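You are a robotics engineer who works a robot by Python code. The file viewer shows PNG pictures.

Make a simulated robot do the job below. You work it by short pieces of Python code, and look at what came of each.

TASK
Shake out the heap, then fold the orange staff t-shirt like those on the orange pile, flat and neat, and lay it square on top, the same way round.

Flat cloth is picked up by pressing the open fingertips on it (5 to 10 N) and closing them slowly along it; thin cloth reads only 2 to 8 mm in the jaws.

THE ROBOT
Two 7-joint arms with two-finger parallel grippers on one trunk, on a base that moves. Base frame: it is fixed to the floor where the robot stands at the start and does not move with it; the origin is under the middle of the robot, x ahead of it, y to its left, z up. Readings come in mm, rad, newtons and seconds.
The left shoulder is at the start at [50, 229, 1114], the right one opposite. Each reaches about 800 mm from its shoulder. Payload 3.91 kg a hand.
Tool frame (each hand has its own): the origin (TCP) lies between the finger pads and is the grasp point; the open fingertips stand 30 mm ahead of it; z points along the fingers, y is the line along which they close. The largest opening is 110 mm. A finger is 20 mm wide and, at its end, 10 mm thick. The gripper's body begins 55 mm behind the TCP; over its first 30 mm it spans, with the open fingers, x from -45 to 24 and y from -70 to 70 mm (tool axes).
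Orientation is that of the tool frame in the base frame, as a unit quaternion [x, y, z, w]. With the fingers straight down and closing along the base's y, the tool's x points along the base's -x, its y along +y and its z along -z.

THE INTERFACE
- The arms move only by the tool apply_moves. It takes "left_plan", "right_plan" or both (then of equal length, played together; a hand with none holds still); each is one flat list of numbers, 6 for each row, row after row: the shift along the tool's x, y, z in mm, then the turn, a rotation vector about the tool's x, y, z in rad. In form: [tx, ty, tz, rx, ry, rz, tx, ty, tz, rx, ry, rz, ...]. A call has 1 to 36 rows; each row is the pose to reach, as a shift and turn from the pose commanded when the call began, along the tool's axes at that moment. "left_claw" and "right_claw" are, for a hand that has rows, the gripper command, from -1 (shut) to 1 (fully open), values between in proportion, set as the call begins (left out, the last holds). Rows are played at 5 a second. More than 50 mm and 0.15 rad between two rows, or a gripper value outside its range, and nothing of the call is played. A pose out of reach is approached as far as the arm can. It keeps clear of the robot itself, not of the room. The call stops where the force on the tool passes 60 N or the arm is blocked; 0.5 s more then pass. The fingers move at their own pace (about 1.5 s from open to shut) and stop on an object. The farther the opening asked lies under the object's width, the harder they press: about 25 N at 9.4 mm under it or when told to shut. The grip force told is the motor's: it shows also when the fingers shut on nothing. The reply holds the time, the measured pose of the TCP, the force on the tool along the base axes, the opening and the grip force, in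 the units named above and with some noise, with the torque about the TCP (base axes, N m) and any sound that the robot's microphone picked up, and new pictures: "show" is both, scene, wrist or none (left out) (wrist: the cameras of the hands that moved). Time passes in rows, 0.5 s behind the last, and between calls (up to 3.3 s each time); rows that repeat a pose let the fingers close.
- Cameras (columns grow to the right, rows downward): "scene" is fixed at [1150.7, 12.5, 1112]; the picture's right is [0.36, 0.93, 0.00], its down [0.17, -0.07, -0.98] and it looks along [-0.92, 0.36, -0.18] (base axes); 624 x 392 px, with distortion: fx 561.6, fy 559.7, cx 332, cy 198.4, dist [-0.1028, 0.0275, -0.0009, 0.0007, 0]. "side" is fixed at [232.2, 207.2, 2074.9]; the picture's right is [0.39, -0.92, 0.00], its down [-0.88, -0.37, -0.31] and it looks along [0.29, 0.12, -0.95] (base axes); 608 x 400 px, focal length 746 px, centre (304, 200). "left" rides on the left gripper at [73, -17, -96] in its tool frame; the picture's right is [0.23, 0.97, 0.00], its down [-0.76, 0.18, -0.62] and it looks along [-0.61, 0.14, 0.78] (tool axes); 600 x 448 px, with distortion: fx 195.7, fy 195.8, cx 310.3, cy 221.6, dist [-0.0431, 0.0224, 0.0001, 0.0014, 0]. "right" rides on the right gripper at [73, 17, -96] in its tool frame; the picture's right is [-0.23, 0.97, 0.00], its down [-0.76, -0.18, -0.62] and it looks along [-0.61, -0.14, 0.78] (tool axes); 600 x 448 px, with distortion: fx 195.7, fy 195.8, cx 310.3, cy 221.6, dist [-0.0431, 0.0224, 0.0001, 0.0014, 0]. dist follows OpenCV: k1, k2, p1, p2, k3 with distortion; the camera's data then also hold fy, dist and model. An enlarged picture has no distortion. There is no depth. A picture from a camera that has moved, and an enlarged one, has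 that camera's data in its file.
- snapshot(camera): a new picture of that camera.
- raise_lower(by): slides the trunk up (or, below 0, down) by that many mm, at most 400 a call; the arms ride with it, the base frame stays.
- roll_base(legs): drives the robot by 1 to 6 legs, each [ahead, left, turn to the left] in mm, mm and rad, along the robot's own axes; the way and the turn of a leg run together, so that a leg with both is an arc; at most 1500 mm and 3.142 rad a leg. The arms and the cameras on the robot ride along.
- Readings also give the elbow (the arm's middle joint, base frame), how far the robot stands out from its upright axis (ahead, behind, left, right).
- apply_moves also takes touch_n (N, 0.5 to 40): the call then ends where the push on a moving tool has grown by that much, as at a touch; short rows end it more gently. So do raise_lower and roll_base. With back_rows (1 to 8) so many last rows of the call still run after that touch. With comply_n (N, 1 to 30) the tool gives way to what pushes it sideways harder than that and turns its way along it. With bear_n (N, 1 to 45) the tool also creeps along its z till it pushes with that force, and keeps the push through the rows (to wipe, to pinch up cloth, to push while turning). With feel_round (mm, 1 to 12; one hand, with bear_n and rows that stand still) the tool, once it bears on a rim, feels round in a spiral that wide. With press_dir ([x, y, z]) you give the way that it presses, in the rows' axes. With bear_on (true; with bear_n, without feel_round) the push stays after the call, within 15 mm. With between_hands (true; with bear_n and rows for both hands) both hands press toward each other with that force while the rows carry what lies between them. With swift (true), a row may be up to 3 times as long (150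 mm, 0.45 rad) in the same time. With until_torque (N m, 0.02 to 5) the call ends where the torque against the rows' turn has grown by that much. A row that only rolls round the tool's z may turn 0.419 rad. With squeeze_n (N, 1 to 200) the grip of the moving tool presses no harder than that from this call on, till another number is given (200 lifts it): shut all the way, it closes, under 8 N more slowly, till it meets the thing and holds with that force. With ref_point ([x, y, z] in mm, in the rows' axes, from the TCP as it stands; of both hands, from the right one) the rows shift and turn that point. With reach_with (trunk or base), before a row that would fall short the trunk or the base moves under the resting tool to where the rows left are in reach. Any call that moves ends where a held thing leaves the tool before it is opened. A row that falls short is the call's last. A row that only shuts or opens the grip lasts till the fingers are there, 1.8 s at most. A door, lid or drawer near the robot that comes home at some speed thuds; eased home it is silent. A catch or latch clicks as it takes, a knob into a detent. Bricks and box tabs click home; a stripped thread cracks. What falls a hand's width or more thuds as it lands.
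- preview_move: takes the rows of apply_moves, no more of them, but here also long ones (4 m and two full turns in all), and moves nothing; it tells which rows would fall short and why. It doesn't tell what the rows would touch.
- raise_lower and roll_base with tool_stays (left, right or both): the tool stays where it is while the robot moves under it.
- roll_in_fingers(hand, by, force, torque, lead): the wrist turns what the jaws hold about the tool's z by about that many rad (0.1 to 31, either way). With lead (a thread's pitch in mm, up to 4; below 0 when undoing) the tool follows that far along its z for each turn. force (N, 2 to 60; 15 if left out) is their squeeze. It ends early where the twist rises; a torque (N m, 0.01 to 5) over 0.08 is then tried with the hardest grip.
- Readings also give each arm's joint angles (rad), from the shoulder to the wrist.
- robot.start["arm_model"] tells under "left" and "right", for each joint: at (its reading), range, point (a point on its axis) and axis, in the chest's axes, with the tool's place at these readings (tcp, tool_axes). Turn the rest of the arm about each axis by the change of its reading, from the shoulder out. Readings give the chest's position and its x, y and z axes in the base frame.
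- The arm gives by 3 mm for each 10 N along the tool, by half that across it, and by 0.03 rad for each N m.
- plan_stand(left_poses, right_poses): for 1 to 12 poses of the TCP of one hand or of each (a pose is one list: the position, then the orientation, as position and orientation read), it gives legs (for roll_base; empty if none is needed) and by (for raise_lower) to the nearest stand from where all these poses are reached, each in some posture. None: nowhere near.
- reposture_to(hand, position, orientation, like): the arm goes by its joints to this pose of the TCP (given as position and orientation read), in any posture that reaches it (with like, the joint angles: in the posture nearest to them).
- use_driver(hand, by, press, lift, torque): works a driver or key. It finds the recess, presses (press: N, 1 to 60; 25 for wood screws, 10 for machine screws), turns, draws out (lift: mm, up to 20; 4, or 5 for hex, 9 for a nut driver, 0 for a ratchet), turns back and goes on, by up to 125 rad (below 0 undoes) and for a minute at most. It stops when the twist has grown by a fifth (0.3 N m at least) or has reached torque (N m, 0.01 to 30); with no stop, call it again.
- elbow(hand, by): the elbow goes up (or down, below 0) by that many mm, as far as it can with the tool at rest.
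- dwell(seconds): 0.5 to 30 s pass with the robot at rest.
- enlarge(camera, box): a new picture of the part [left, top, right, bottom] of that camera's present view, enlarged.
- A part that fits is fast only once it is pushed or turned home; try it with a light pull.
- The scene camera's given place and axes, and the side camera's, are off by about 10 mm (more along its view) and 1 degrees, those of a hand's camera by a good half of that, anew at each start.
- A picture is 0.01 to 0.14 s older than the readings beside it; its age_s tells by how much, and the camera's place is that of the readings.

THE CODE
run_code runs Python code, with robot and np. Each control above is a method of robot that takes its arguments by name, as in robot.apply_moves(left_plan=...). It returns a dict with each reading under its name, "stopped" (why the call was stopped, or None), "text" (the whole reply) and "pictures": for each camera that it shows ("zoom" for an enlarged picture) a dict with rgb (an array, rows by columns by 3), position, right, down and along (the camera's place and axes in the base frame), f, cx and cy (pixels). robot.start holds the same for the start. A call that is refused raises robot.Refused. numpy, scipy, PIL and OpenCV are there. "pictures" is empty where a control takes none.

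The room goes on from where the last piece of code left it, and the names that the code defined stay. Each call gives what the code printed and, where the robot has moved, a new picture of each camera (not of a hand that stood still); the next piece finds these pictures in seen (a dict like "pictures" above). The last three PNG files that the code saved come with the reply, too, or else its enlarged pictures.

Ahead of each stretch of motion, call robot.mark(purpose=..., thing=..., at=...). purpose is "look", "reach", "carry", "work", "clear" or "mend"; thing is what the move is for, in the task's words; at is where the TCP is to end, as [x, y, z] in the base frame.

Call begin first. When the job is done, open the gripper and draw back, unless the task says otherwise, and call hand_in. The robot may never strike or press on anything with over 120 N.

Request:
begin()

```text
The code runs in /workdir/runs/start0.
clock: 0.0
left_position: [279.5, 392.8, 1098.0]
left_orientation: [0.0, 1.0, -0.002, 0.001]
left_contact_force: [0.0, 0.0, 0.0]
left_wrist_torque: [0.0, 0.0, 0.0]
left_grip_width: 109.9
left_gripper_force: 0.1
left_joint angles: [0.478, 2.053, -0.113, 2.128, 2.15, -1.663, 0.44]
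left_elbow: [2.9, 505.0, 1248.1]
right_position: [281.2, 54.8, 1093.0]
right_orientation: [-0.004, 1.0, -0.002, 0.0]
right_contact_force: [0.0, 0.0, 0.0]
right_wrist_torque: [0.0, 0.0, 0.0]
right_grip_width: 109.9
right_gripper_force: 0.1
right_joint angles: [1.951, 0.086, -1.342, 1.831, 2.007, -1.712, 1.813]
right_elbow: [337.1, -236.2, 1233.0]
trunk travel left (down, up): [-334.0, 169.0]
robot x, y, heading: [-0.5, -0.4, 0.001]
stands out: [400.0, 300.0, 580.0, 300.0]
chest position: [-0.1, 0.1, 1113.7]
chest axes: [[1.0, 0.0, 0.0], [0.0, 1.0, 0.0], [0.0, 0.0, 1.0]]
at 0 s; pictures: scene, right, left, side
```

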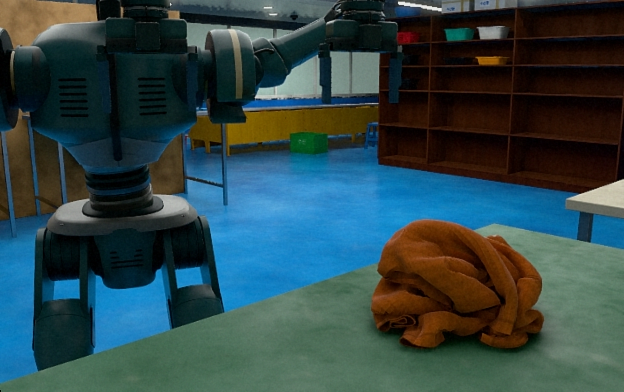

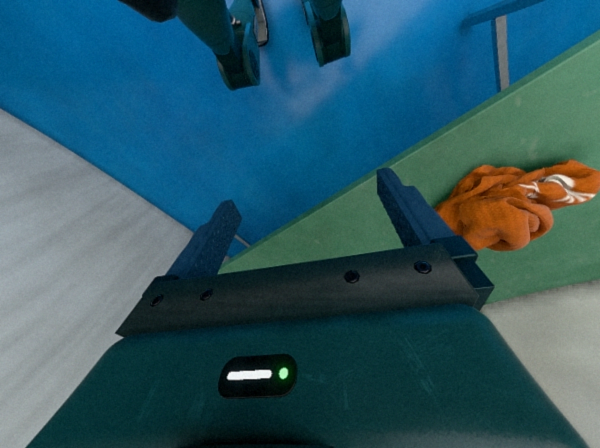

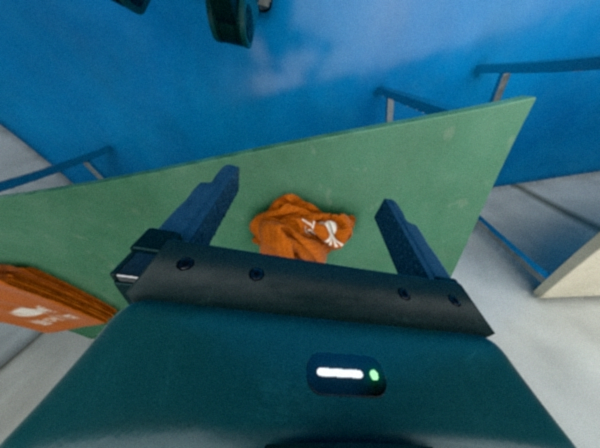

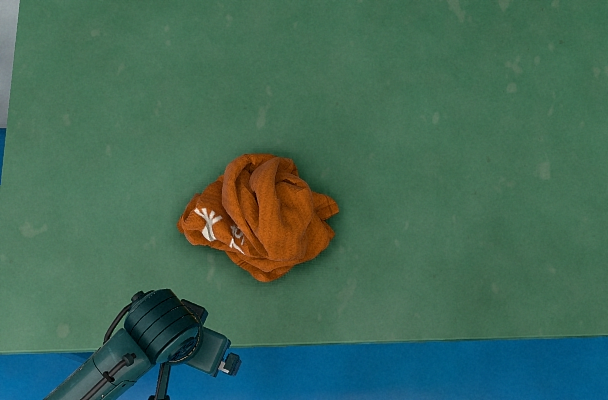

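```python
import numpy as np, cv2
from PIL import Image
s=robot.start
print(s.keys())
for k,v in s['pictures'].items():
    print(k,{a:(b if a!='rgb' else b.shape) for a,b in v.items()})
print(s['arm_model'])
print(s['text'])
for k,v in s['pictures'].items():
    Image.fromarray(v['rgb']).resize((v['rgb'].shape[1]*2,v['rgb'].shape[0]*2),Image.LANCZOS).save(f'st_{k}.png')
```

```text
dict_keys(['stopped', 'text', 'clock', 'left_position', 'left_orientation', 'left_contact_force', 'left_wrist_torque', 'left_grip_width', 'left_gripper_force', 'left_joint angles', 'left_elbow', 'right_position', 'right_orientation', 'right_contact_force', 'right_wrist_torque', 'right_grip_width', 'right_gripper_force', 'right_joint angles', 'right_elbow', 'trunk travel left (down, up)', 'robot x, y, heading', 'stands out', 'chest position', 'chest axes', 'pictures', 'arm_model'])
scene {'position': array([1150.7,   12.5, 1112. ]), 'right': array([0.3649, 0.9311, 0.    ]), 'down': array([ 0.1695, -0.0664, -0.9833]), 'along': array([-0.9155,  0.3588, -0.182 ]), 'f': 561.6, 'cx': 332.0, 'cy': 198.4, 'fy': 559.7, 'dist': array([-0.1028,  0.0275, -0.0009,  0.0007,  0.    ]), 'model': 'radial', 'age_s': 0.021, 'rgb': (392, 624, 3)}
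right {'position': array([ 208.2,   71.1, 1189.1]), 'right': array([ 0.2194,  0.9757, -0.0031]), 'down': array([ 0.7628, -0.1696,  0.624 ]), 'along': array([ 0.6083, -0.1392, -0.7814]), 'f': 195.7, 'cx': 310.3, 'cy': 221.6, 'fy': 195.8, 'dist': array([-0.0431,  0.0224,  0.0001,  0.0014,  0.    ]), 'model': 'radial', 'age_s': 0.029, 'rgb': (448, 600, 3)}
left {'position': array([ 206.9,  376.6, 1193.2]), 'right': array([-0.2282,  0.9736, -0.0037]), 'down': array([0.7601, 0.1805, 0.6242]), 'along': array([ 0.6084,  0.1396, -0.7813]), 'f': 195.7, 'cx': 310.3, 'cy': 221.6, 'fy': 195.8, 'dist': array([-0.0431,  0.0224,  0.0001,  0.0014,  0.    ]), 'model': 'radial', 'age_s': 0.054, 'rgb': (448, 600, 3)}
side {'position': array([ 232.2,  207.2, 2074.9]), 'right': array([ 0.3859, -0.9226,  0.    ]), 'down': array([-0.8768, -0.3667, -0.311 ]), 'along': array([ 0.287 ,  0.12  , -0.9504]), 'f': 746.4, 'cx': 304.0, 'cy': 200.0, 'age_s': 0.022, 'rgb': (400, 608, 3)}
{'left': {'at': [0.47874, 2.05181, -0.11345, 2.12738, 2.15007, -1.66347, 0.44017], 'range': [[-1.15192, 2.96706], [-0.40143, 2.56563], [-2.56563, 2.56563], [0.03491, 2.51327], [-2.86234, 2.86234], [-2.00713, 2.00713], [-3.00197, 3.00197]], 'point': [[50.0, 164.6, 0.0], [50.0, 229.0, 0.0], [30.2, 311.4, 38.2], [2.5, 504.9, 134.7], [95.1, 479.8, 154.8], [278.8, 393.3, 174.4], [279.0, 393.1, 119.4]], 'axis': [[0.0, -1.0, 0.0], [0.8876, 0.0, 0.4607], [0.2132, -0.8865, -0.4107], [0.3053, 0.4597, -0.8339], [-0.9006, 0.4239, -0.0961], [-0.426, -0.9047, 0.0017], [-0.0025, 0.0031, 1.0]], 'slides': [False, False, False, False, False, False, False], 'tcp': [279.3, 392.7, -15.6], 'tool_axes': [[-1.0, -0.0001, -0.0025], [-0.0001, 1.0, -0.0031], [0.0025, -0.0031, -1.0]]}, 'right': {'at': [1.95058, 0.08604, -1.34163, 1.83137, 2.00783,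 -1.71269, 1.81322], 'range': [[-1.15192, 2.96706], [-0.40143, 2.56563], [-2.56563, 2.56563], [0.03491, 2.51327], [-2.86234, 2.86234], [-2.00713, 2.00713], [-3.00197, 3.00197]], 'point': [[50.0, -164.6, 0.0], [50.0, -229.0, 0.0], [136.1, -237.0, 34.4], [336.7, -236.2, 119.3], [331.1, -140.8, 141.0], [281.2, 55.0, 169.3], [281.2, 54.9, 114.3]], 'axis': [[0.0, -1.0, 0.0], [0.3707, 0.0, -0.9287], [0.9253, -0.0859, 0.3694], [-0.3792, -0.2263, 0.8972], [-0.2447, 0.9596, 0.1386], [0.969, 0.247, 0.0001], [0.0008, -0.0027, -1.0]], 'slides': [False, False, False, False, False, False, False], 'tcp': [281.3, 54.5, -20.7], 'tool_axes': [[-1.0, -0.0072, -0.0008], [-0.0072, 1.0, -0.0027], [0.0008, -0.0027, -1.0]]}}
clock: 0.0
left_position: [279.5, 392.8, 1098.0]
left_orientation: [0.0, 1.0, -0.002, 0.001]
left_contact_force: [0.0, 0.0, 0.0]
left_wrist_torque: [0.0, 0.0, 0.0]
left_grip_width: 109.9
left_gripper_force: 0.1
left_joint angles: [0.478, 2.053, -0.113, 2.128, 2.15, -1.663, 0.44]
left_elbow: [2.9, 505.0, 1248.1]
right_position: [281.2, 54.8, 1093.0]
right_orientation: [-0.004, 1.0, -0.002, 0.0]
right_contact_force: [0.0, 0.0, 0.0]
right_wrist_torque: [0.0, 0.0, 0.0]
right_grip_width: 109.9
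right_gripper_force: 0.1
right_joint angles: [1.951, 0.086, -1.342, 1.831, 2.007, -1.712, 1.813]
right_elbow: [337.1, -236.2, 1233.0]
trunk travel left (down, up): [-334.0, 169.0]
robot x, y, heading: [-0.5, -0.4, 0.001]
stands out: [400.0, 300.0, 580.0, 300.0]
chest position: [-0.1, 0.1, 1113.7]
chest axes: [[1.0, 0.0, 0.0], [0.0, 1.0, 0.0], [0.0, 0.0, 1.0]]
at 0 s; pictures: st_right.png, st_left.png, st_side.png
```

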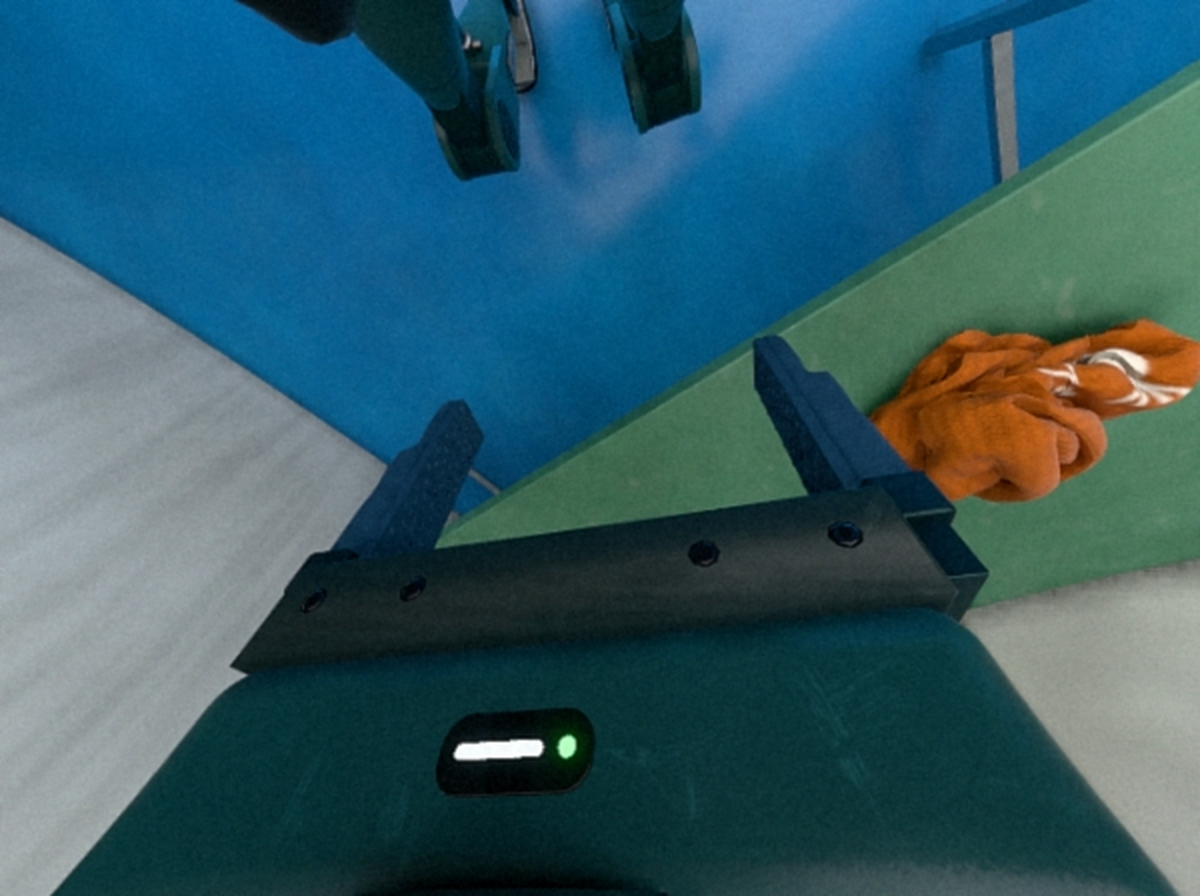

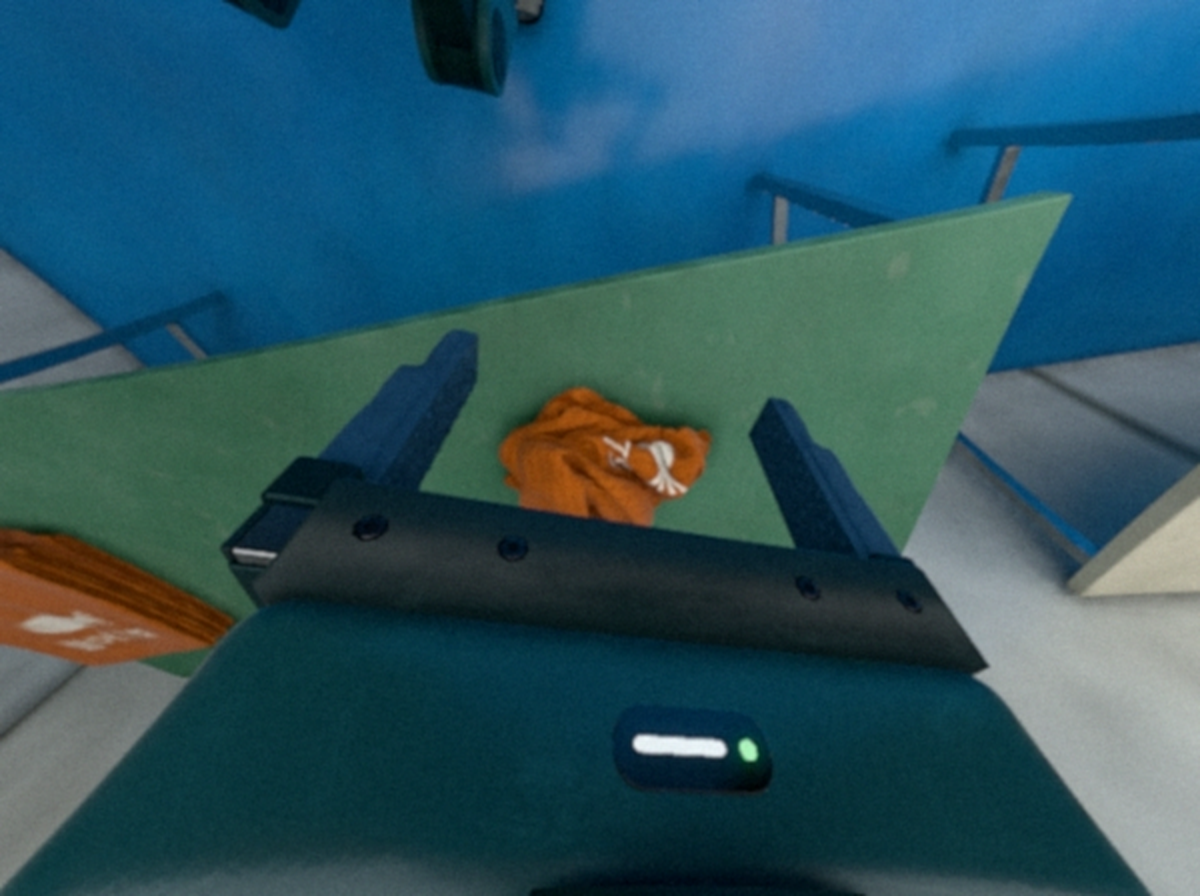

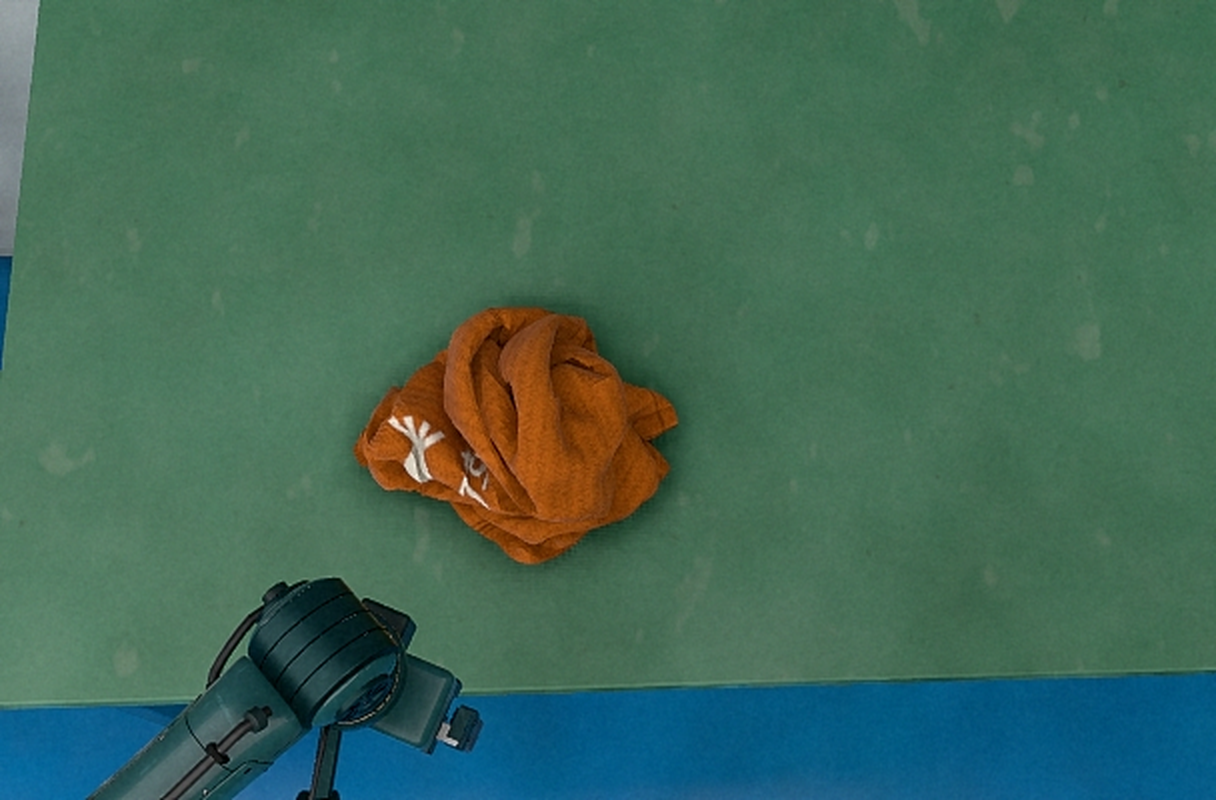

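```python
from scipy.spatial.transform import Rotation as R, Slerp
def Kof(c): return np.array([[c['f'],0,c['cx']],[0,c.get('fy',c['f']) or c['f'],c['cy']],[0,0,1.]])
def Dof(c):
    d=c.get('dist',None)
    return np.zeros(5) if d is None else np.array(d,float)
def Rof(c):
    M=np.array([c['right'],c['down'],c['along']],float)
    U,_,Vt=np.linalg.svd(M); return U@Vt
def ray(c,uv):
    uv=np.array(uv,float).reshape(-1,1,2)
    n=cv2.undistortPointsIter(uv,Kof(c),Dof(c),None,None,(3,100,1e-9)).reshape(-1,2)
    d=np.c_[n,np.ones(len(n))]@Rof(c)
    return d/np.linalg.norm(d,axis=1,keepdims=True)
def hit(c,uv,z):
    d=ray(c,uv); p=np.array(c['position'],float)
    return (p+d*((z-p[2])/d[:,2])[:,None]).squeeze()
def proj(c,P):
    P=np.array(P,float).reshape(-1,3); q=(P-c['position'])@Rof(c).T
    x=q[:,0]/q[:,2]; y=q[:,1]/q[:,2]; k=Dof(c); r2=x*x+y*y
    g=1+k[0]*r2+k[1]*r2**2+k[4]*r2**3
    xd=x*g+2*k[2]*x*y+k[3]*(r2+2*x*x); yd=y*g+k[2]*(r2+2*y*y)+2*k[3]*x*y
    K=Kof(c); o=np.c_[K[0,0]*xd+K[0,2],K[1,1]*yd+K[1,2]]
    o[(q[:,2]<=1)|(r2>5)]=-1e4
    return o.squeeze()
def tri(*obs):
    A=np.zeros((3,3));b=np.zeros(3);L=[]
    for c,uv in obs:
        d=ray(c,uv)[0];M=np.eye(3)-np.outer(d,d);A+=M;b+=M@c['position'];L.append((M,c['position']))
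    p=np.linalg.solve(A,b)
    return p.round(1),[round(float(np.linalg.norm(M@(p-o))),1) for M,o in L]
P0=robot.start['pictures']
# table corner near-left
print('corner',tri((P0['left'],(535.5,97.5)),(P0['scene'],(494,224))))
print('spot',tri((P0['left'],(449,133)),(P0['side'],(63,330))))
print('spot2',tri((P0['left'],(457,203)),(P0['side'],(33,229))))
print('spot3',tri((P0['left'],(328,193)),(P0['side'],(211,272)),(P0['right'],(533,147))))
for z in (700,740,780):
    print(z,hit(P0['side'],[(0,353),(607,335),(0,190),(19,0),(260,220)],z).round(0).tolist())
    print('  ',hit(P0['scene'],[(0,385),(380,263),(494,224),(623,249)],z).round(0).tolist())
    print('  ',hit(P0['left'],[(0,196),(535.5,97.5),(452,275),(94,338),(75,331),(0,265),(30,268),(117,308),(45,332)],z).round(0).tolist())
r=robot.enlarge(camera='left',box=[0,240,140,350]); Image.fromarray(r['pictures']['zoom']['rgb']).save('a.png')
r=robot.enlarge(camera='side',box=[160,135,360,295]); Image.fromarray(r['pictures']['zoom']['rgb']).save('b.png'); print({k:(v if k!='rgb' else v.shape) for k,v in r['pictures']['zoom'].items()})
r=robot.enlarge(camera='scene',box=[355,205,560,360]); Image.fromarray(r['pictures']['zoom']['rgb']).save('c.png')
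```

```text
corner (array([169.1, 760.8, 823.2]), [19.5, 19.5])
spot (array([243.2, 659.2, 793.1]), [1.3, 1.3])
spot2 (array([384.4, 800.9, 778.1]), [0.3, 0.3])
spot3 (array([427.9, 469.6, 795.2]), [3.3, 6.0, 4.1])
700 [[165.0, 777.0, 700.0], [621.0, -231.0, 700.0], [438.0, 935.0, 700.0], [826.0, 1112.0, 700.0], [577.0, 443.0, 700.0]]
   [[303.0, -177.0, 700.0], [-54.0, 613.0, 700.0], [-301.0, 1147.0, 700.0], [89.0, 1290.0, 700.0]]
   [[706.0, -428.0, 700.0], [149.0, 855.0, 700.0], [733.0, 1107.0, 700.0], [1834.0, -663.0, 700.0], [1731.0, -716.0, 700.0], [1074.0, -648.0, 700.0], [1080.0, -572.0, 700.0], [1382.0, -383.0, 700.0], [1758.0, -864.0, 700.0]]
740 [[166.0, 761.0, 740.0], [610.0, -218.0, 740.0], [432.0, 914.0, 740.0], [809.0, 1086.0, 740.0], [567.0, 436.0, 740.0]]
   [[386.0, -159.0, 740.0], [63.0, 554.0, 740.0], [-160.0, 1037.0, 740.0], [192.0, 1166.0, 740.0]]
   [[665.0, -363.0, 740.0], [154.0, 816.0, 740.0], [690.0, 1048.0, 740.0], [1702.0, -579.0, 740.0], [1608.0, -627.0, 740.0], [1004.0, -565.0, 740.0], [1010.0, -495.0, 740.0], [1287.0, -321.0, 740.0], [1632.0, -764.0, 740.0]]
780 [[168.0, 744.0, 780.0], [599.0, -206.0, 780.0], [426.0, 892.0, 780.0], [792.0, 1059.0, 780.0], [557.0, 429.0, 780.0]]
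   [[468.0, -140.0, 780.0], [180.0, 496.0, 780.0], [-19.0, 927.0, 780.0], [295.0, 1042.0, 780.0]]
   [[625.0, -298.0, 780.0], [158.0, 777.0, 780.0], [647.0, 989.0, 780.0], [1570.0, -494.0, 780.0], [1484.0, -539.0, 780.0], [933.0, -482.0, 780.0], [939.0, -418.0, 780.0], [1192.0, -260.0, 780.0], [1507.0, -663.0, 780.0]]
{'position': array([ 232.2,  207.2, 2074.9]), 'right': array([ 0.3859, -0.9226,  0.    ]), 'down': array([-0.8768, -0.3667, -0.311 ]), 'along': array([ 0.287 ,  0.12  , -0.9504]), 'f': 1866.0, 'cx': 414.0, 'cy': 162.5, 'age_s': 0.022, 'rgb': (400, 608, 3)}
at 0 s; pictures: a.png, b.png, c.png
```

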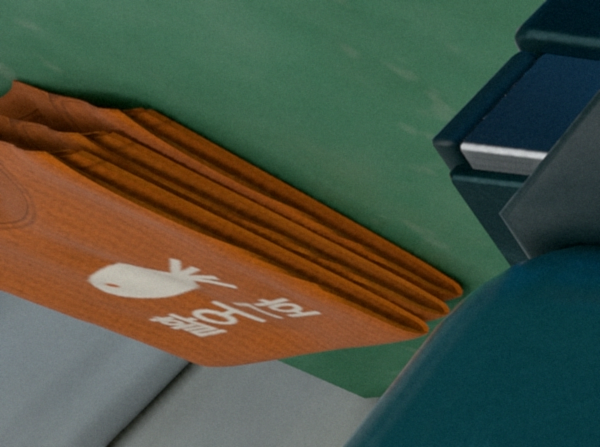

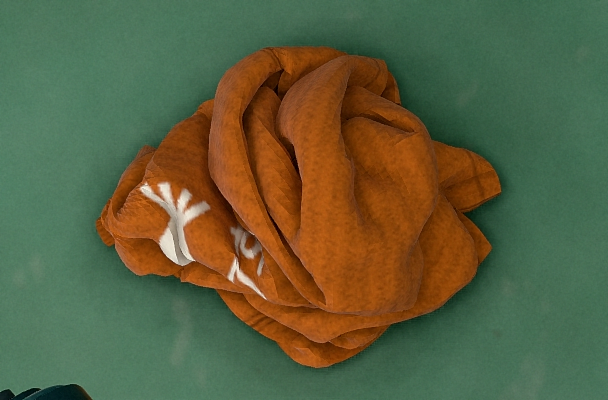

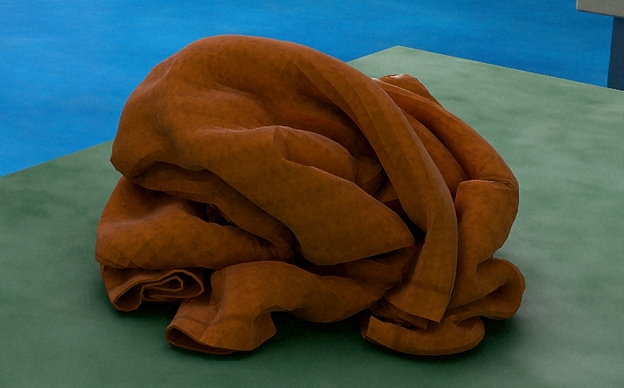

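```python
ZT=800.
TH=np.radians(24.4)
U=np.array([np.cos(TH),np.sin(TH),0]);V=np.array([-np.sin(TH),np.cos(TH),0]);Z=np.array([0,0,1.])
def W(u,v,z): return u*U+v*V+z*Z
def T(p):
    p=np.array(p,float); return np.stack([p@U,p@V,p[...,2]],-1)
def ortho(c,z,ur=(300,1500),vr=(-1200,800),s=0.6,grid=100):
    us=np.arange(ur[1],ur[0],-1/s); vs=np.arange(vr[1],vr[0],-1/s)
    uu,vv=np.meshgrid(us,vs,indexing='ij')
    Pw=uu[...,None]*U+vv[...,None]*V+z*Z
    px=proj(c,Pw.reshape(-1,3)).reshape(*uu.shape,2).astype(np.float32)
    im=cv2.remap(c['rgb'],px[...,0],px[...,1],cv2.INTER_CUBIC)
    if grid:
        ov=im.copy()
        for u in range(int(np.ceil(ur[0]/grid))*grid,int(ur[1]),grid):
            y=int(round((ur[1]-u)*s));cv2.line(ov,(0,y),(im.shape[1],y),(255,255,255),1)
        for v in range(int(np.ceil(vr[0]/grid))*grid,int(vr[1]),grid):
            x=int(round((vr[1]-v)*s));cv2.line(ov,(x,0),(x,im.shape[0]),(255,255,255),1)
        im=cv2.addWeighted(im,0.78,ov,0.22,0)
        for u in range(int(np.ceil(ur[0]/grid))*grid,int(ur[1]),grid):
            y=int(round((ur[1]-u)*s));cv2.putText(im,str(u),(2,y-2),0,0.4,(255,255,0),1)
        for v in range(int(np.ceil(vr[0]/grid))*grid,int(vr[1]),grid):
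            x=int(round((vr[1]-v)*s));cv2.putText(im,str(v),(x+2,12),0,0.4,(255,255,0),1)
    return im
def save(im,n): Image.fromarray(im).save(n)
zl=robot.enlarge(camera='left',box=[0,240,140,350])['pictures']['zoom']
save(ortho(P0['left'],ZT),'a.png')
save(ortho(P0['side'],ZT),'b.png')
save(ortho(zl,ZT+55,ur=(500,1100),vr=(-1100,-500),s=1.2,grid=50),'c.png')
print(T(P0['scene']['position']),T(P0['side']['position']))
```

```text
[1053.08749386 -463.97572164 1112.        ] [ 297.0559839    92.77080591 2074.9       ]
at 0 s; pictures: a.png, b.png, c.png
```

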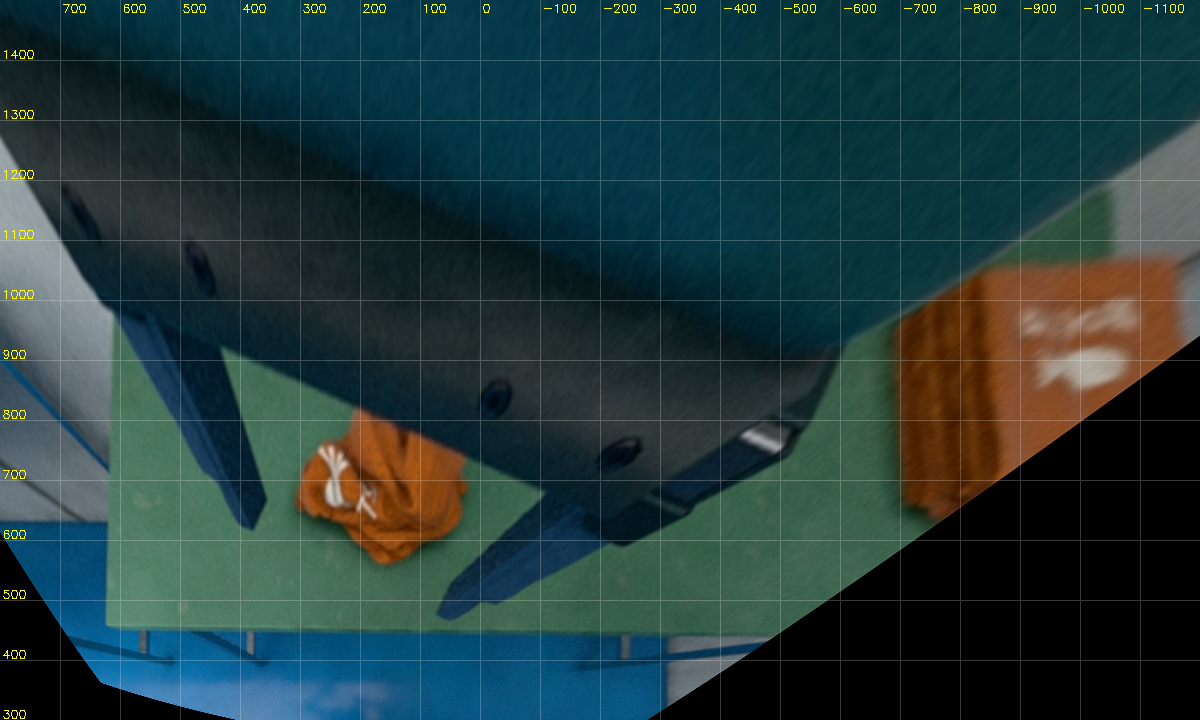

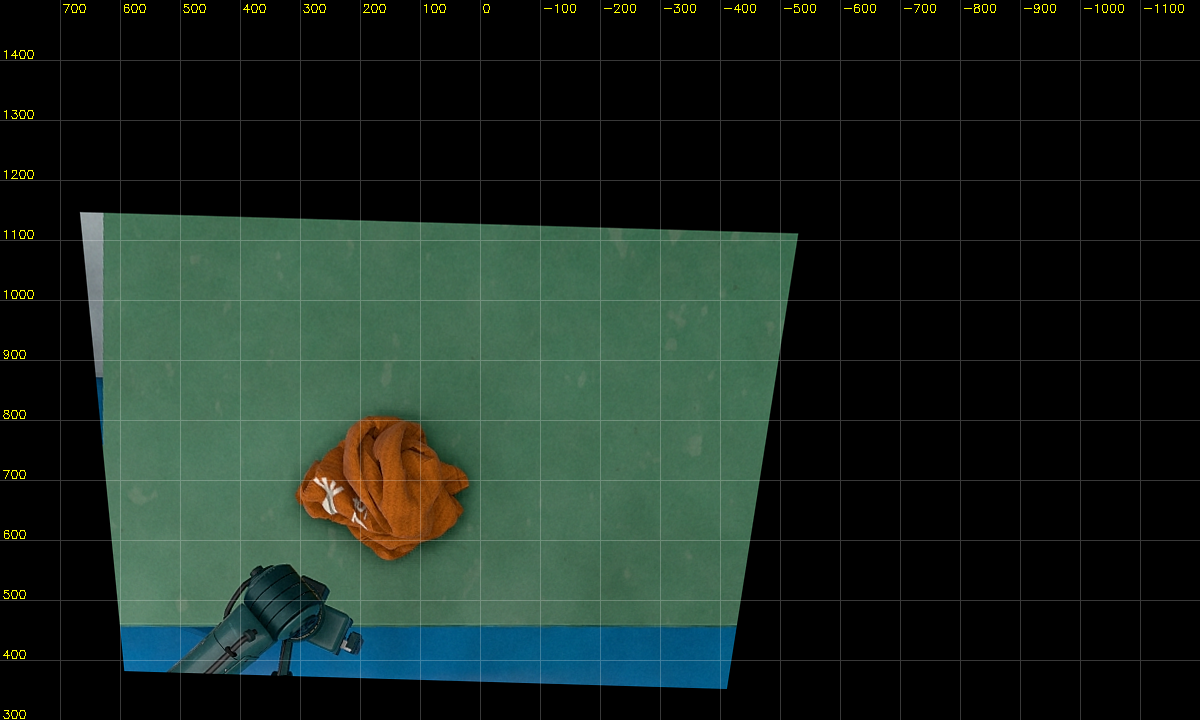

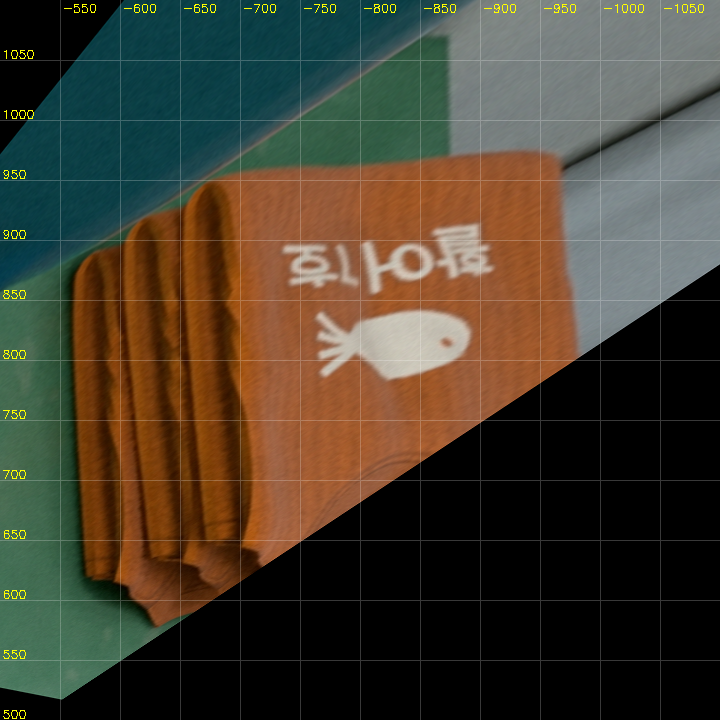

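```python
def zoom(cam,box):
    return robot.enlarge(camera=cam,box=[int(b) for b in box])['pictures']['zoom']
def up(im,k=2): return cv2.resize(im,None,fx=k,fy=k,interpolation=cv2.INTER_CUBIC)
def gam(im,g=0.7): return (255*(im/255.)**g).astype(np.uint8)
def bigzoom(cam,box,n=2):
    l,t,r_,b=box
    zs=[[zoom(cam,[l+(r_-l)*j/n,t+(b-t)*i/n,l+(r_-l)*(j+1)/n,t+(b-t)*(i+1)/n]) for j in range(n)] for i in range(n)]
    return zs
def stitch(zs):
    # all zooms share the camera axes; resample to one virtual camera
    z0=zs[0][0]; f=z0['f']; flat=[z for r in zs for z in r]
    x0=min(-z['cx']/z['f'] for z in flat);x1=max((z['rgb'].shape[1]-z['cx'])/z['f'] for z in flat)
    y0=min(-z['cy']/z['f'] for z in flat);y1=max((z['rgb'].shape[0]-z['cy'])/z['f'] for z in flat)
    Wd=int((x1-x0)*f);Hd=int((y1-y0)*f);out=np.zeros((Hd,Wd,3),np.uint8)
    c=dict(position=z0['position'],right=z0['right'],down=z0['down'],along=z0['along'],f=f,cx=-x0*f,cy=-y0*f)
    for z in flat:
        k=f/z['f'];M=np.array([[k,0,c['cx']-k*z['cx']],[0,k,c['cy']-k*z['cy']]])
        w=cv2.warpAffine(z['rgb'],M,(Wd,Hd),borderMode=cv2.BORDER_REPLICATE);m=cv2.warpAffine(np.ones(z['rgb'].shape[:2],np.uint8),M,(Wd,Hd),flags=cv2.INTER_NEAREST)
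        out[m>0]=w[m>0]
    c['rgb']=out;return c
def big(cam,box,n=2): return stitch(bigzoom(cam,box,n))
hs=big('side',[160,145,364,285]);save(gam(hs['rgb']),'a.png')
hc=big('scene',[360,215,560,355]);save(gam(hc['rgb'],0.55),'b.png')
hl=zoom('left',[240,180,370,277]);hr=zoom('right',[430,140,600,267])
save(gam(np.hstack([hl['rgb'],hr['rgb']]),0.8),'c.png')
```

```text
at 0 s; pictures: a.png, b.png, c.png
```

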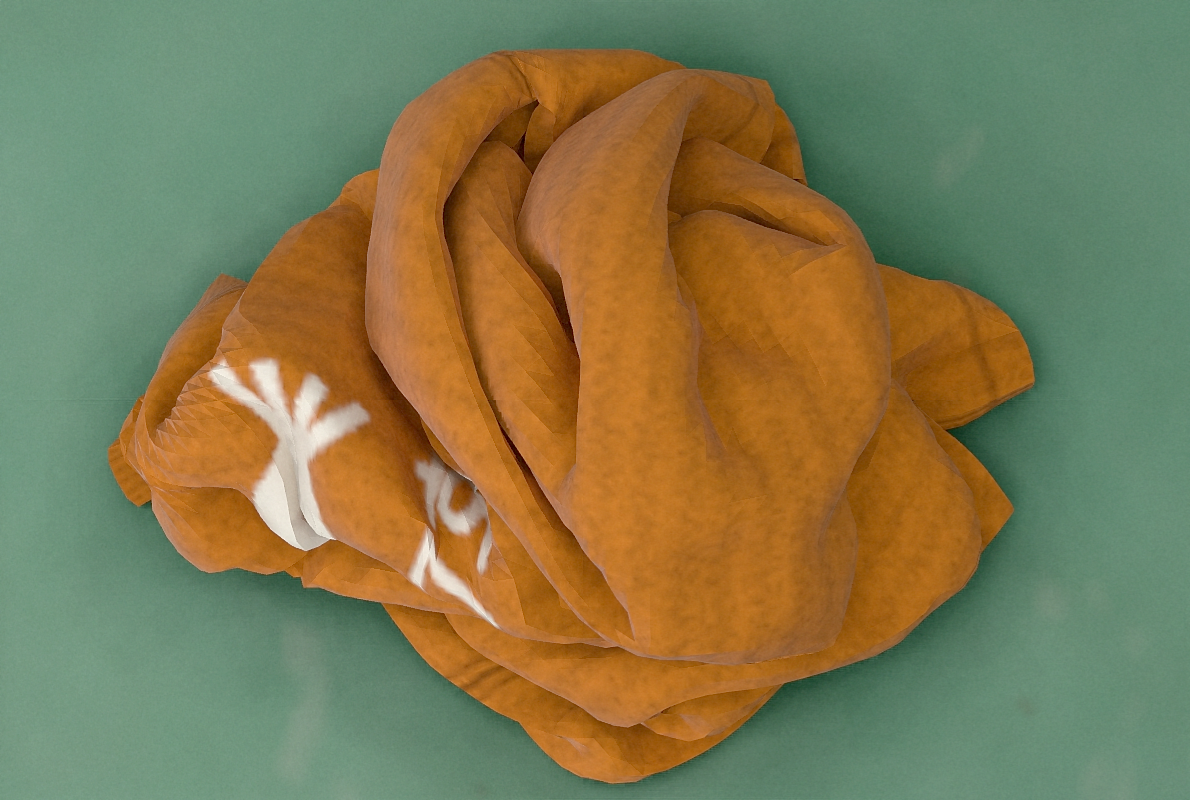

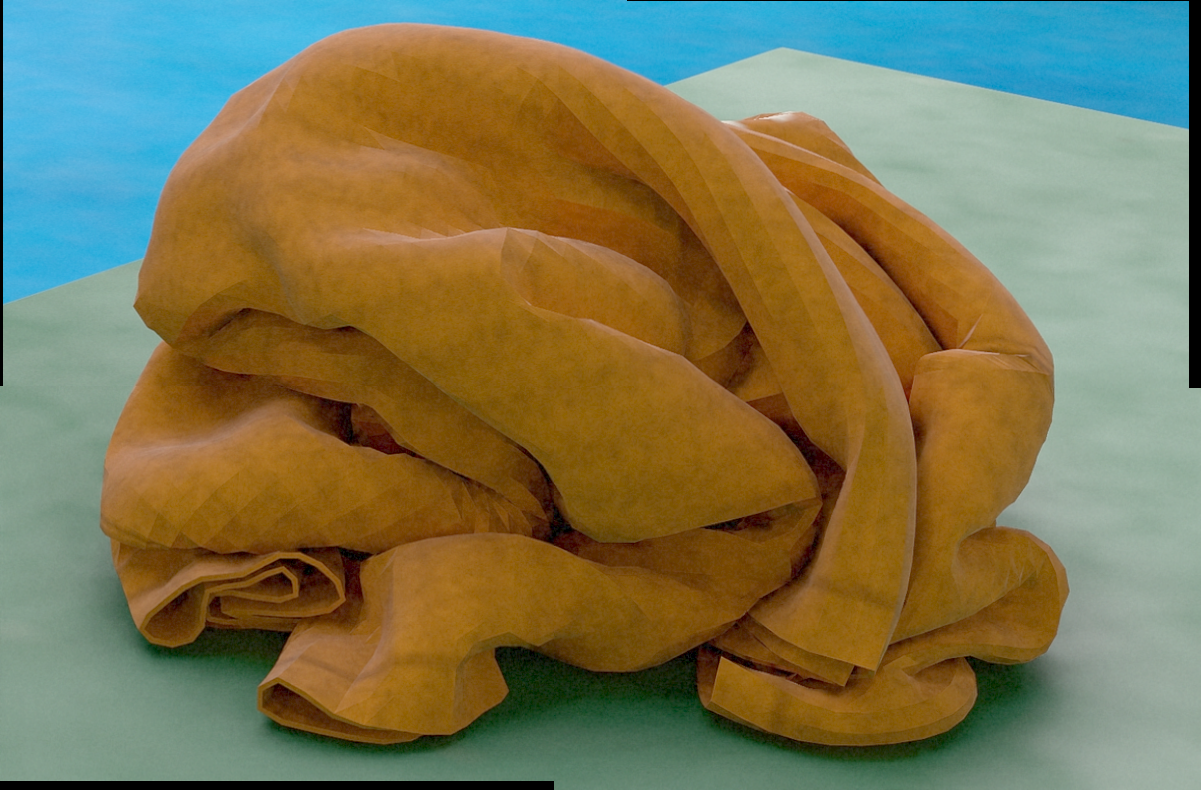

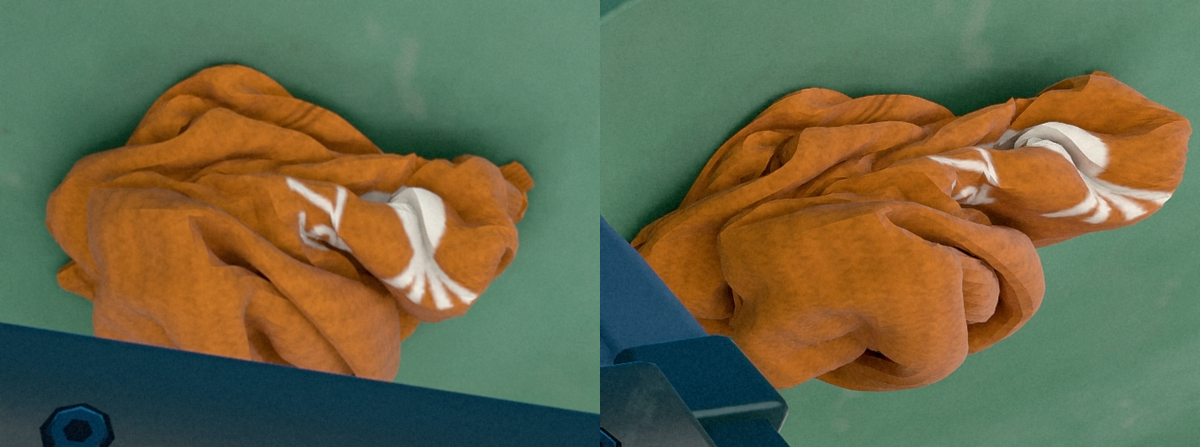

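```python
c1=tri((hs,(1033,385)),(hc,(260,690)));print('corner A',T(c1[0]).round(),c1[1])
c1=tri((hs,(1012,510)),(hc,(165,640)));print('corner B',T(c1[0]).round(),c1[1])
c1=tri((hs,(768,82)),(hc,(880,668)));print('corner C',T(c1[0]).round(),c1[1])
c1=tri((P0['left'],(535,293)),(P0['scene'],(566,200)));print('white table',T(c1[0]).round(),c1[1])
c1=tri((P0['left'],(232,42)),(P0['right'],(334,62)));print('left knee',c1)
c1=tri((P0['left'],(140,12)),(P0['right'],(242,88)));print('right knee',c1)
c1=tri((P0['scene'],(195,305)),(P0['right'],(330,40)));print('left knee',c1)
a=zoom('scene',[0,150,300,392]);save(gam(a['rgb'],0.6),'a.png')
a=zoom('right',[150,0,400,186]);save(gam(a['rgb'],0.6),'b.png')
a=zoom('scene',[400,300,460,355]);save(gam(a['rgb'],0.6),'c.png')
```

```text
corner A [683.  24. 831.] [4.4, 4.4]
corner B [646.  33. 828.] [6.8, 6.8]
corner C [782. 102. 841.] [5.2, 5.2]
white table [684. 546. 973.] [48.7, 48.7]
left knee (array([204.9, 140.7, 443.4]), [4.0, 4.0])
right knee (array([ 204.7, -214.9,  248.4]), [3.0, 3.0])
left knee (array([178.9, 119.6, 740.6]), [9.2, 9.2])
at 0 s; pictures: a.png, b.png, c.png
```

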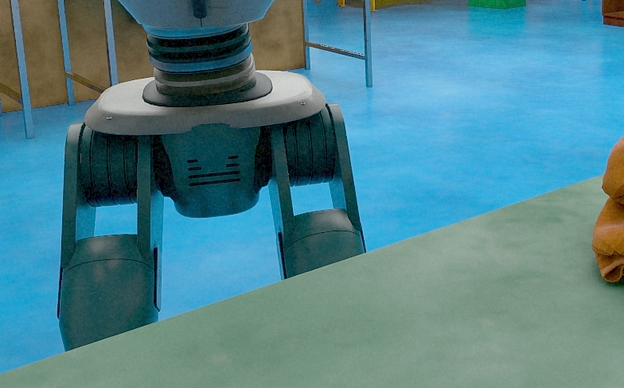

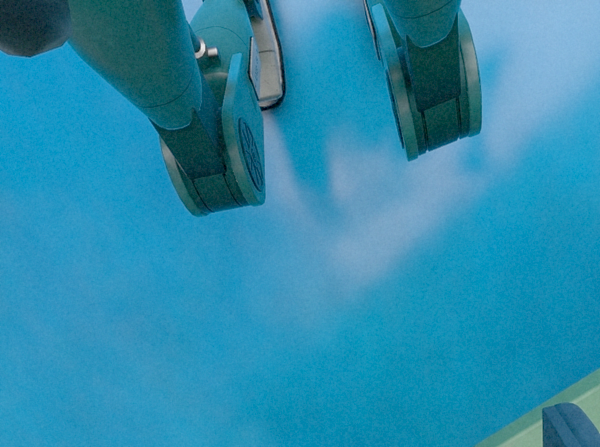

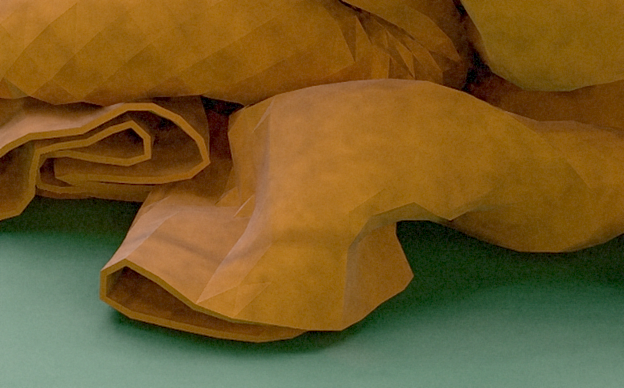

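```python
print('legs floor',T(hit(P0['left'],[(390,99),(505,74),(88,163)],30)).round())
print('legs floor R',T(hit(P0['right'],[(499,17),(236,235)],30)).round())
print('white',T(hit(P0['left'],[(535,293),(599,232),(599,297)],800)).round(), T(hit(P0['scene'],[(566,200),(623,181),(623,207)],800)).round())
S=dict(robot.start)
AM=robot.start['arm_model']
def fk(h,q,full=False):
    m=AM[h];Rm=np.eye(3);t=np.zeros(3);pts=[];axs=[]
    for i in range(7):
        a=np.array(m['axis'][i],float);a/=np.linalg.norm(a);p=np.array(m['point'][i],float)
        pts.append(Rm@p+t);axs.append(Rm@a)
        Ri=R.from_rotvec(a*(q[i]-m['at'][i])).as_matrix()
        t=t+Rm@(p-Ri@p);Rm=Rm@Ri
    p=Rm@np.array(m['tcp'])+t;O=Rm@np.array(m['tool_axes']).T
    return (p,O,np.array(pts),np.array(axs)) if full else (p,O)
for h in('left','right'):
    p,O,pts,ax=fk(h,np.zeros(7),True);print(h,p.round(),O.round(2).tolist());print(pts.round().tolist());print(ax.round(2).tolist())
a=zoom('left',[350,40,600,227]);save(gam(a['rgb'],0.7),'a.png')
```

```text
legs floor [[  545.   628.    30.]
 [  550.  1155.    30.]
 [  527. -1205.    30.]]
legs floor R [[  562.   685.    30.]
 [  705. -1146.    30.]]
white [[1137.  936.  800.]
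 [ 831.  932.  800.]
 [1188. 1140.  800.]] [[ 410. 1222.  800.]
 [ 416. 1769.  800.]
 [ 576. 1230.  800.]]
left [  50.  229. -800.] [[-1.0, 0.0, 0.0], [0.0, 1.0, 0.0], [-0.0, 0.0, -1.0]]
[[50.0, 165.0, 0.0], [50.0, 229.0, 0.0], [50.0, 229.0, -93.0], [70.0, 229.0, -310.0], [50.0, 229.0, -406.0], [50.0, 229.0, -610.0], [50.0, 229.0, -665.0]]
[[0.0, -1.0, 0.0], [1.0, 0.0, 0.0], [0.0, -0.0, 1.0], [0.0, -1.0, -0.0], [-0.0, -0.0, 1.0], [-0.0, -1.0, -0.0], [-0.0, -0.0, 1.0]]
right [  50. -229. -800.] [[-1.0, -0.0, 0.0], [-0.0, 1.0, -0.0], [-0.0, -0.0, -1.0]]
[[50.0, -165.0, 0.0], [50.0, -229.0, 0.0], [50.0, -229.0, -93.0], [70.0, -229.0, -310.0], [50.0, -229.0, -406.0], [50.0, -229.0, -610.0], [50.0, -229.0, -665.0]]
[[0.0, -1.0, 0.0], [-1.0, 0.0, 0.0], [0.0, 0.0, -1.0], [0.0, -1.0, -0.0], [0.0, 0.0, -1.0], [0.0, -1.0, 0.0], [0.0, -0.0, -1.0]]
at 0 s; pictures: a.png
```

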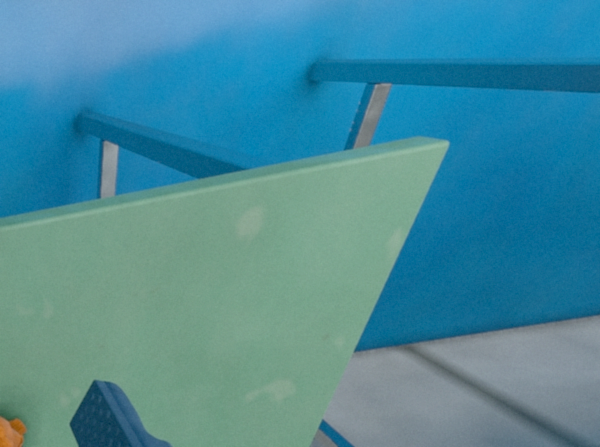

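```python
RT=np.array([U,V,Z]).T   # table->base
O0=np.diag([-1.,1.,-1.])
def ori(az=0,tilt=0,roll=0):
    return R.from_euler('z',az,degrees=True).as_matrix()@R.from_euler('y',-tilt,degrees=True).as_matrix()@O0@R.from_euler('z',roll,degrees=True).as_matrix()
def pose(h):
    return T(S[h+'_position']),RT.T@R.from_quat(S[h+'_orientation']).as_matrix()
def basepose():
    x,y,a=S['robot x, y, heading'];p=T([x,y,0]);return p[0],p[1],np.degrees(a-TH)
def upd(r):
    S.update({k:v for k,v in r.items() if k!='pictures'});return r
def status():
    for h in('left','right'):
        p,O=pose(h);z=O[:,2]
        print(h,p.round(1),'z',z.round(2),'y',O[:,1].round(2),'F',T(S[h+'_contact_force']).round(1),'w',S[h+'_grip_width'],'gf',S[h+'_gripper_force'],'q',np.round(S[h+'_joint angles'],2),'elb',T(S[h+'_elbow']).round())
    print('base',np.round(basepose(),1),'chest z',S['chest position'][2],'stopped',S['stopped'],'t',S['clock'])
def leg_to(u,v,hd,frm=None):
    u0,v0,h0=frm or basepose();a=np.radians(h0);d=np.array([u-u0,v-v0])
    d=np.array([[np.cos(a),np.sin(a)],[-np.sin(a),np.cos(a)]])@d;th=np.radians(hd-h0)
    if abs(th)>1e-4:
        A=np.array([[np.sin(th),-(1-np.cos(th))],[1-np.cos(th),np.sin(th)]])/th;d=np.linalg.solve(A,d)
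    return [float(d[0]),float(d[1]),float(th)]
def drive(u,v,hd,**k):
    return upd(robot.roll_base(legs=[leg_to(u,v,hd)],**k))
from scipy.interpolate import PchipInterpolator
from scipy.spatial.transform import RotationSpline
def plan(ways,step=42,rstep=0.13,ease=True,n=None,start=None):
    """ways: {hand:[(p,O),...]} in table frame, equally many; returns {hand:[(p,O) per row]}"""
    m=len(next(iter(ways.values())));P={};Os={}
    for h,w in ways.items():
        p0,o0=(start or {}).get(h) or pose(h);ps=[p0];os_=[o0]
        for p,o in w: ps.append(ps[-1] if p is None else np.array(p,float));os_.append(os_[-1] if o is None else o)
        P[h]=np.array(ps);Os[h]=R.from_matrix(np.array(os_))
    d=np.zeros(m)
    for h in ways:
        d=np.maximum(d,np.maximum(np.linalg.norm(np.diff(P[h],axis=0),axis=1)/step,(Os[h][:-1].inv()*Os[h][1:]).magnitude()/rstep))
    t=np.r_[0,np.cumsum(np.maximum(d,0.05))];tt=np.linspace(0,t[-1],600)
    F={h:(PchipInterpolator(t,P[h]),Slerp(t,Os[h])) for h in ways}
    dd=np.zeros(599)
    for h in ways:
        pp=F[h][0](tt);oo=F[h][1](tt)
        dd=np.maximum(dd,np.maximum(np.linalg.norm(np.diff(pp,axis=0),axis=1)/step,(oo[:-1].inv()*oo[1:]).magnitude()/rstep))
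    s=np.r_[0,np.cumsum(dd+1e-9)];L=s[-1]
    N=n or max(1,int(np.ceil(L+(1.0 if ease and L>1.5 else 0))))
    w=np.ones(N)
    if ease and N>2: w[0]=w[-1]=0.5
    ts=np.clip(np.interp(np.cumsum(w)/w.sum()*L,s,tt),0,t[-1])
    return {h:list(zip(F[h][0](ts),F[h][1](ts).as_matrix())) for h in ways}
def rows(h,lst,ref=None):
    p0,o0=ref or pose(h);out=[]
    for p,o in lst: out+=list(o0.T@(p-p0))+list(R.from_matrix(o0.T@o).as_rotvec())
    return [float(x) for x in out]
def prev(pl):
    n=len(next(iter(pl.values())));idx=list(range(n)) if n<=36 else list(np.linspace(0,n-1,36).round().astype(int))
    r=robot.preview_move(**{h+'_plan':rows(h,[l[i] for i in idx]) for h,l in pl.items()});return r['text']
def play(pl,claw=None,**k):
    n=len(next(iter(pl.values())));nc=int(np.ceil(n/36));b=np.linspace(0,n,nc+1).round().astype(int)
    for i in range(nc):
        a={h+'_plan':rows(h,l[b[i]:b[i+1]]) for h,l in pl.items()}
        if claw and i==0:a.update({h+'_claw':c for h,c in claw.items()})
        r=upd(robot.apply_moves(**a,**k))
        if r['stopped']:print('STOP',r['stopped']);break
    return r
def go(ways,claw=None,step=42,rstep=0.13,**k): return play(plan(ways,step,rstep),claw,**k)
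def mark(purpose,thing,p): robot.mark(purpose=purpose,thing=thing,at=[float(x) for x in W(*p)])
def cl(w): return float(np.clip(w/55.-1,-1,1))
mark('reach','the heap (orange staff t-shirt)',(683,35,830))
r=drive(140,110,0);status();print(r['text'][-400:])
pl=plan({'right':[((680,0,930),ori(90,15))]});print(len(pl['right']),prev(pl))
```

```text
left [ 424.6  503.6 1098.3] z [ 0. -0. -1.] y [ 0.  1. -0.] F [ 0.  -0.1  0.3] w 109.9 gf 0.0 q [ 0.48  2.05 -0.11  2.13  2.15 -1.66  0.44] elb [ 148.  618. 1248.]
right [ 425.2  165.3 1093.1] z [ 0. -0. -1.] y [-0.  1. -0.] F [ 0.   0.1 -0.2] w 109.9 gf 0.0 q [ 1.95  0.09 -1.34  1.83  2.01 -1.71  1.81] elb [ 479. -125. 1233.]
base [142.2 109.4  -0.2] chest z 1113.6 stopped None t 2.0
dth: 109.9
right_gripper_force: 0.0
right_joint angles: [1.951, 0.086, -1.342, 1.831, 2.009, -1.714, 1.813]
right_elbow: [488.1, 84.0, 1233.0]
trunk travel left (down, up): [-334.0, 169.0]
robot x, y, heading: [84.3, 158.4, 0.423]
stands out: [400.0, 300.0, 580.0, 300.0]
chest position: [84.3, 161.5, 1113.6]
chest axes: [[0.9125, 0.4091, 0.0004], [-0.4091, 0.9125, 0.0004], [-0.0002, -0.0005, 1.0]]
14 every row is in reach
at 2 s; pictures: scene, right, left, side
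```

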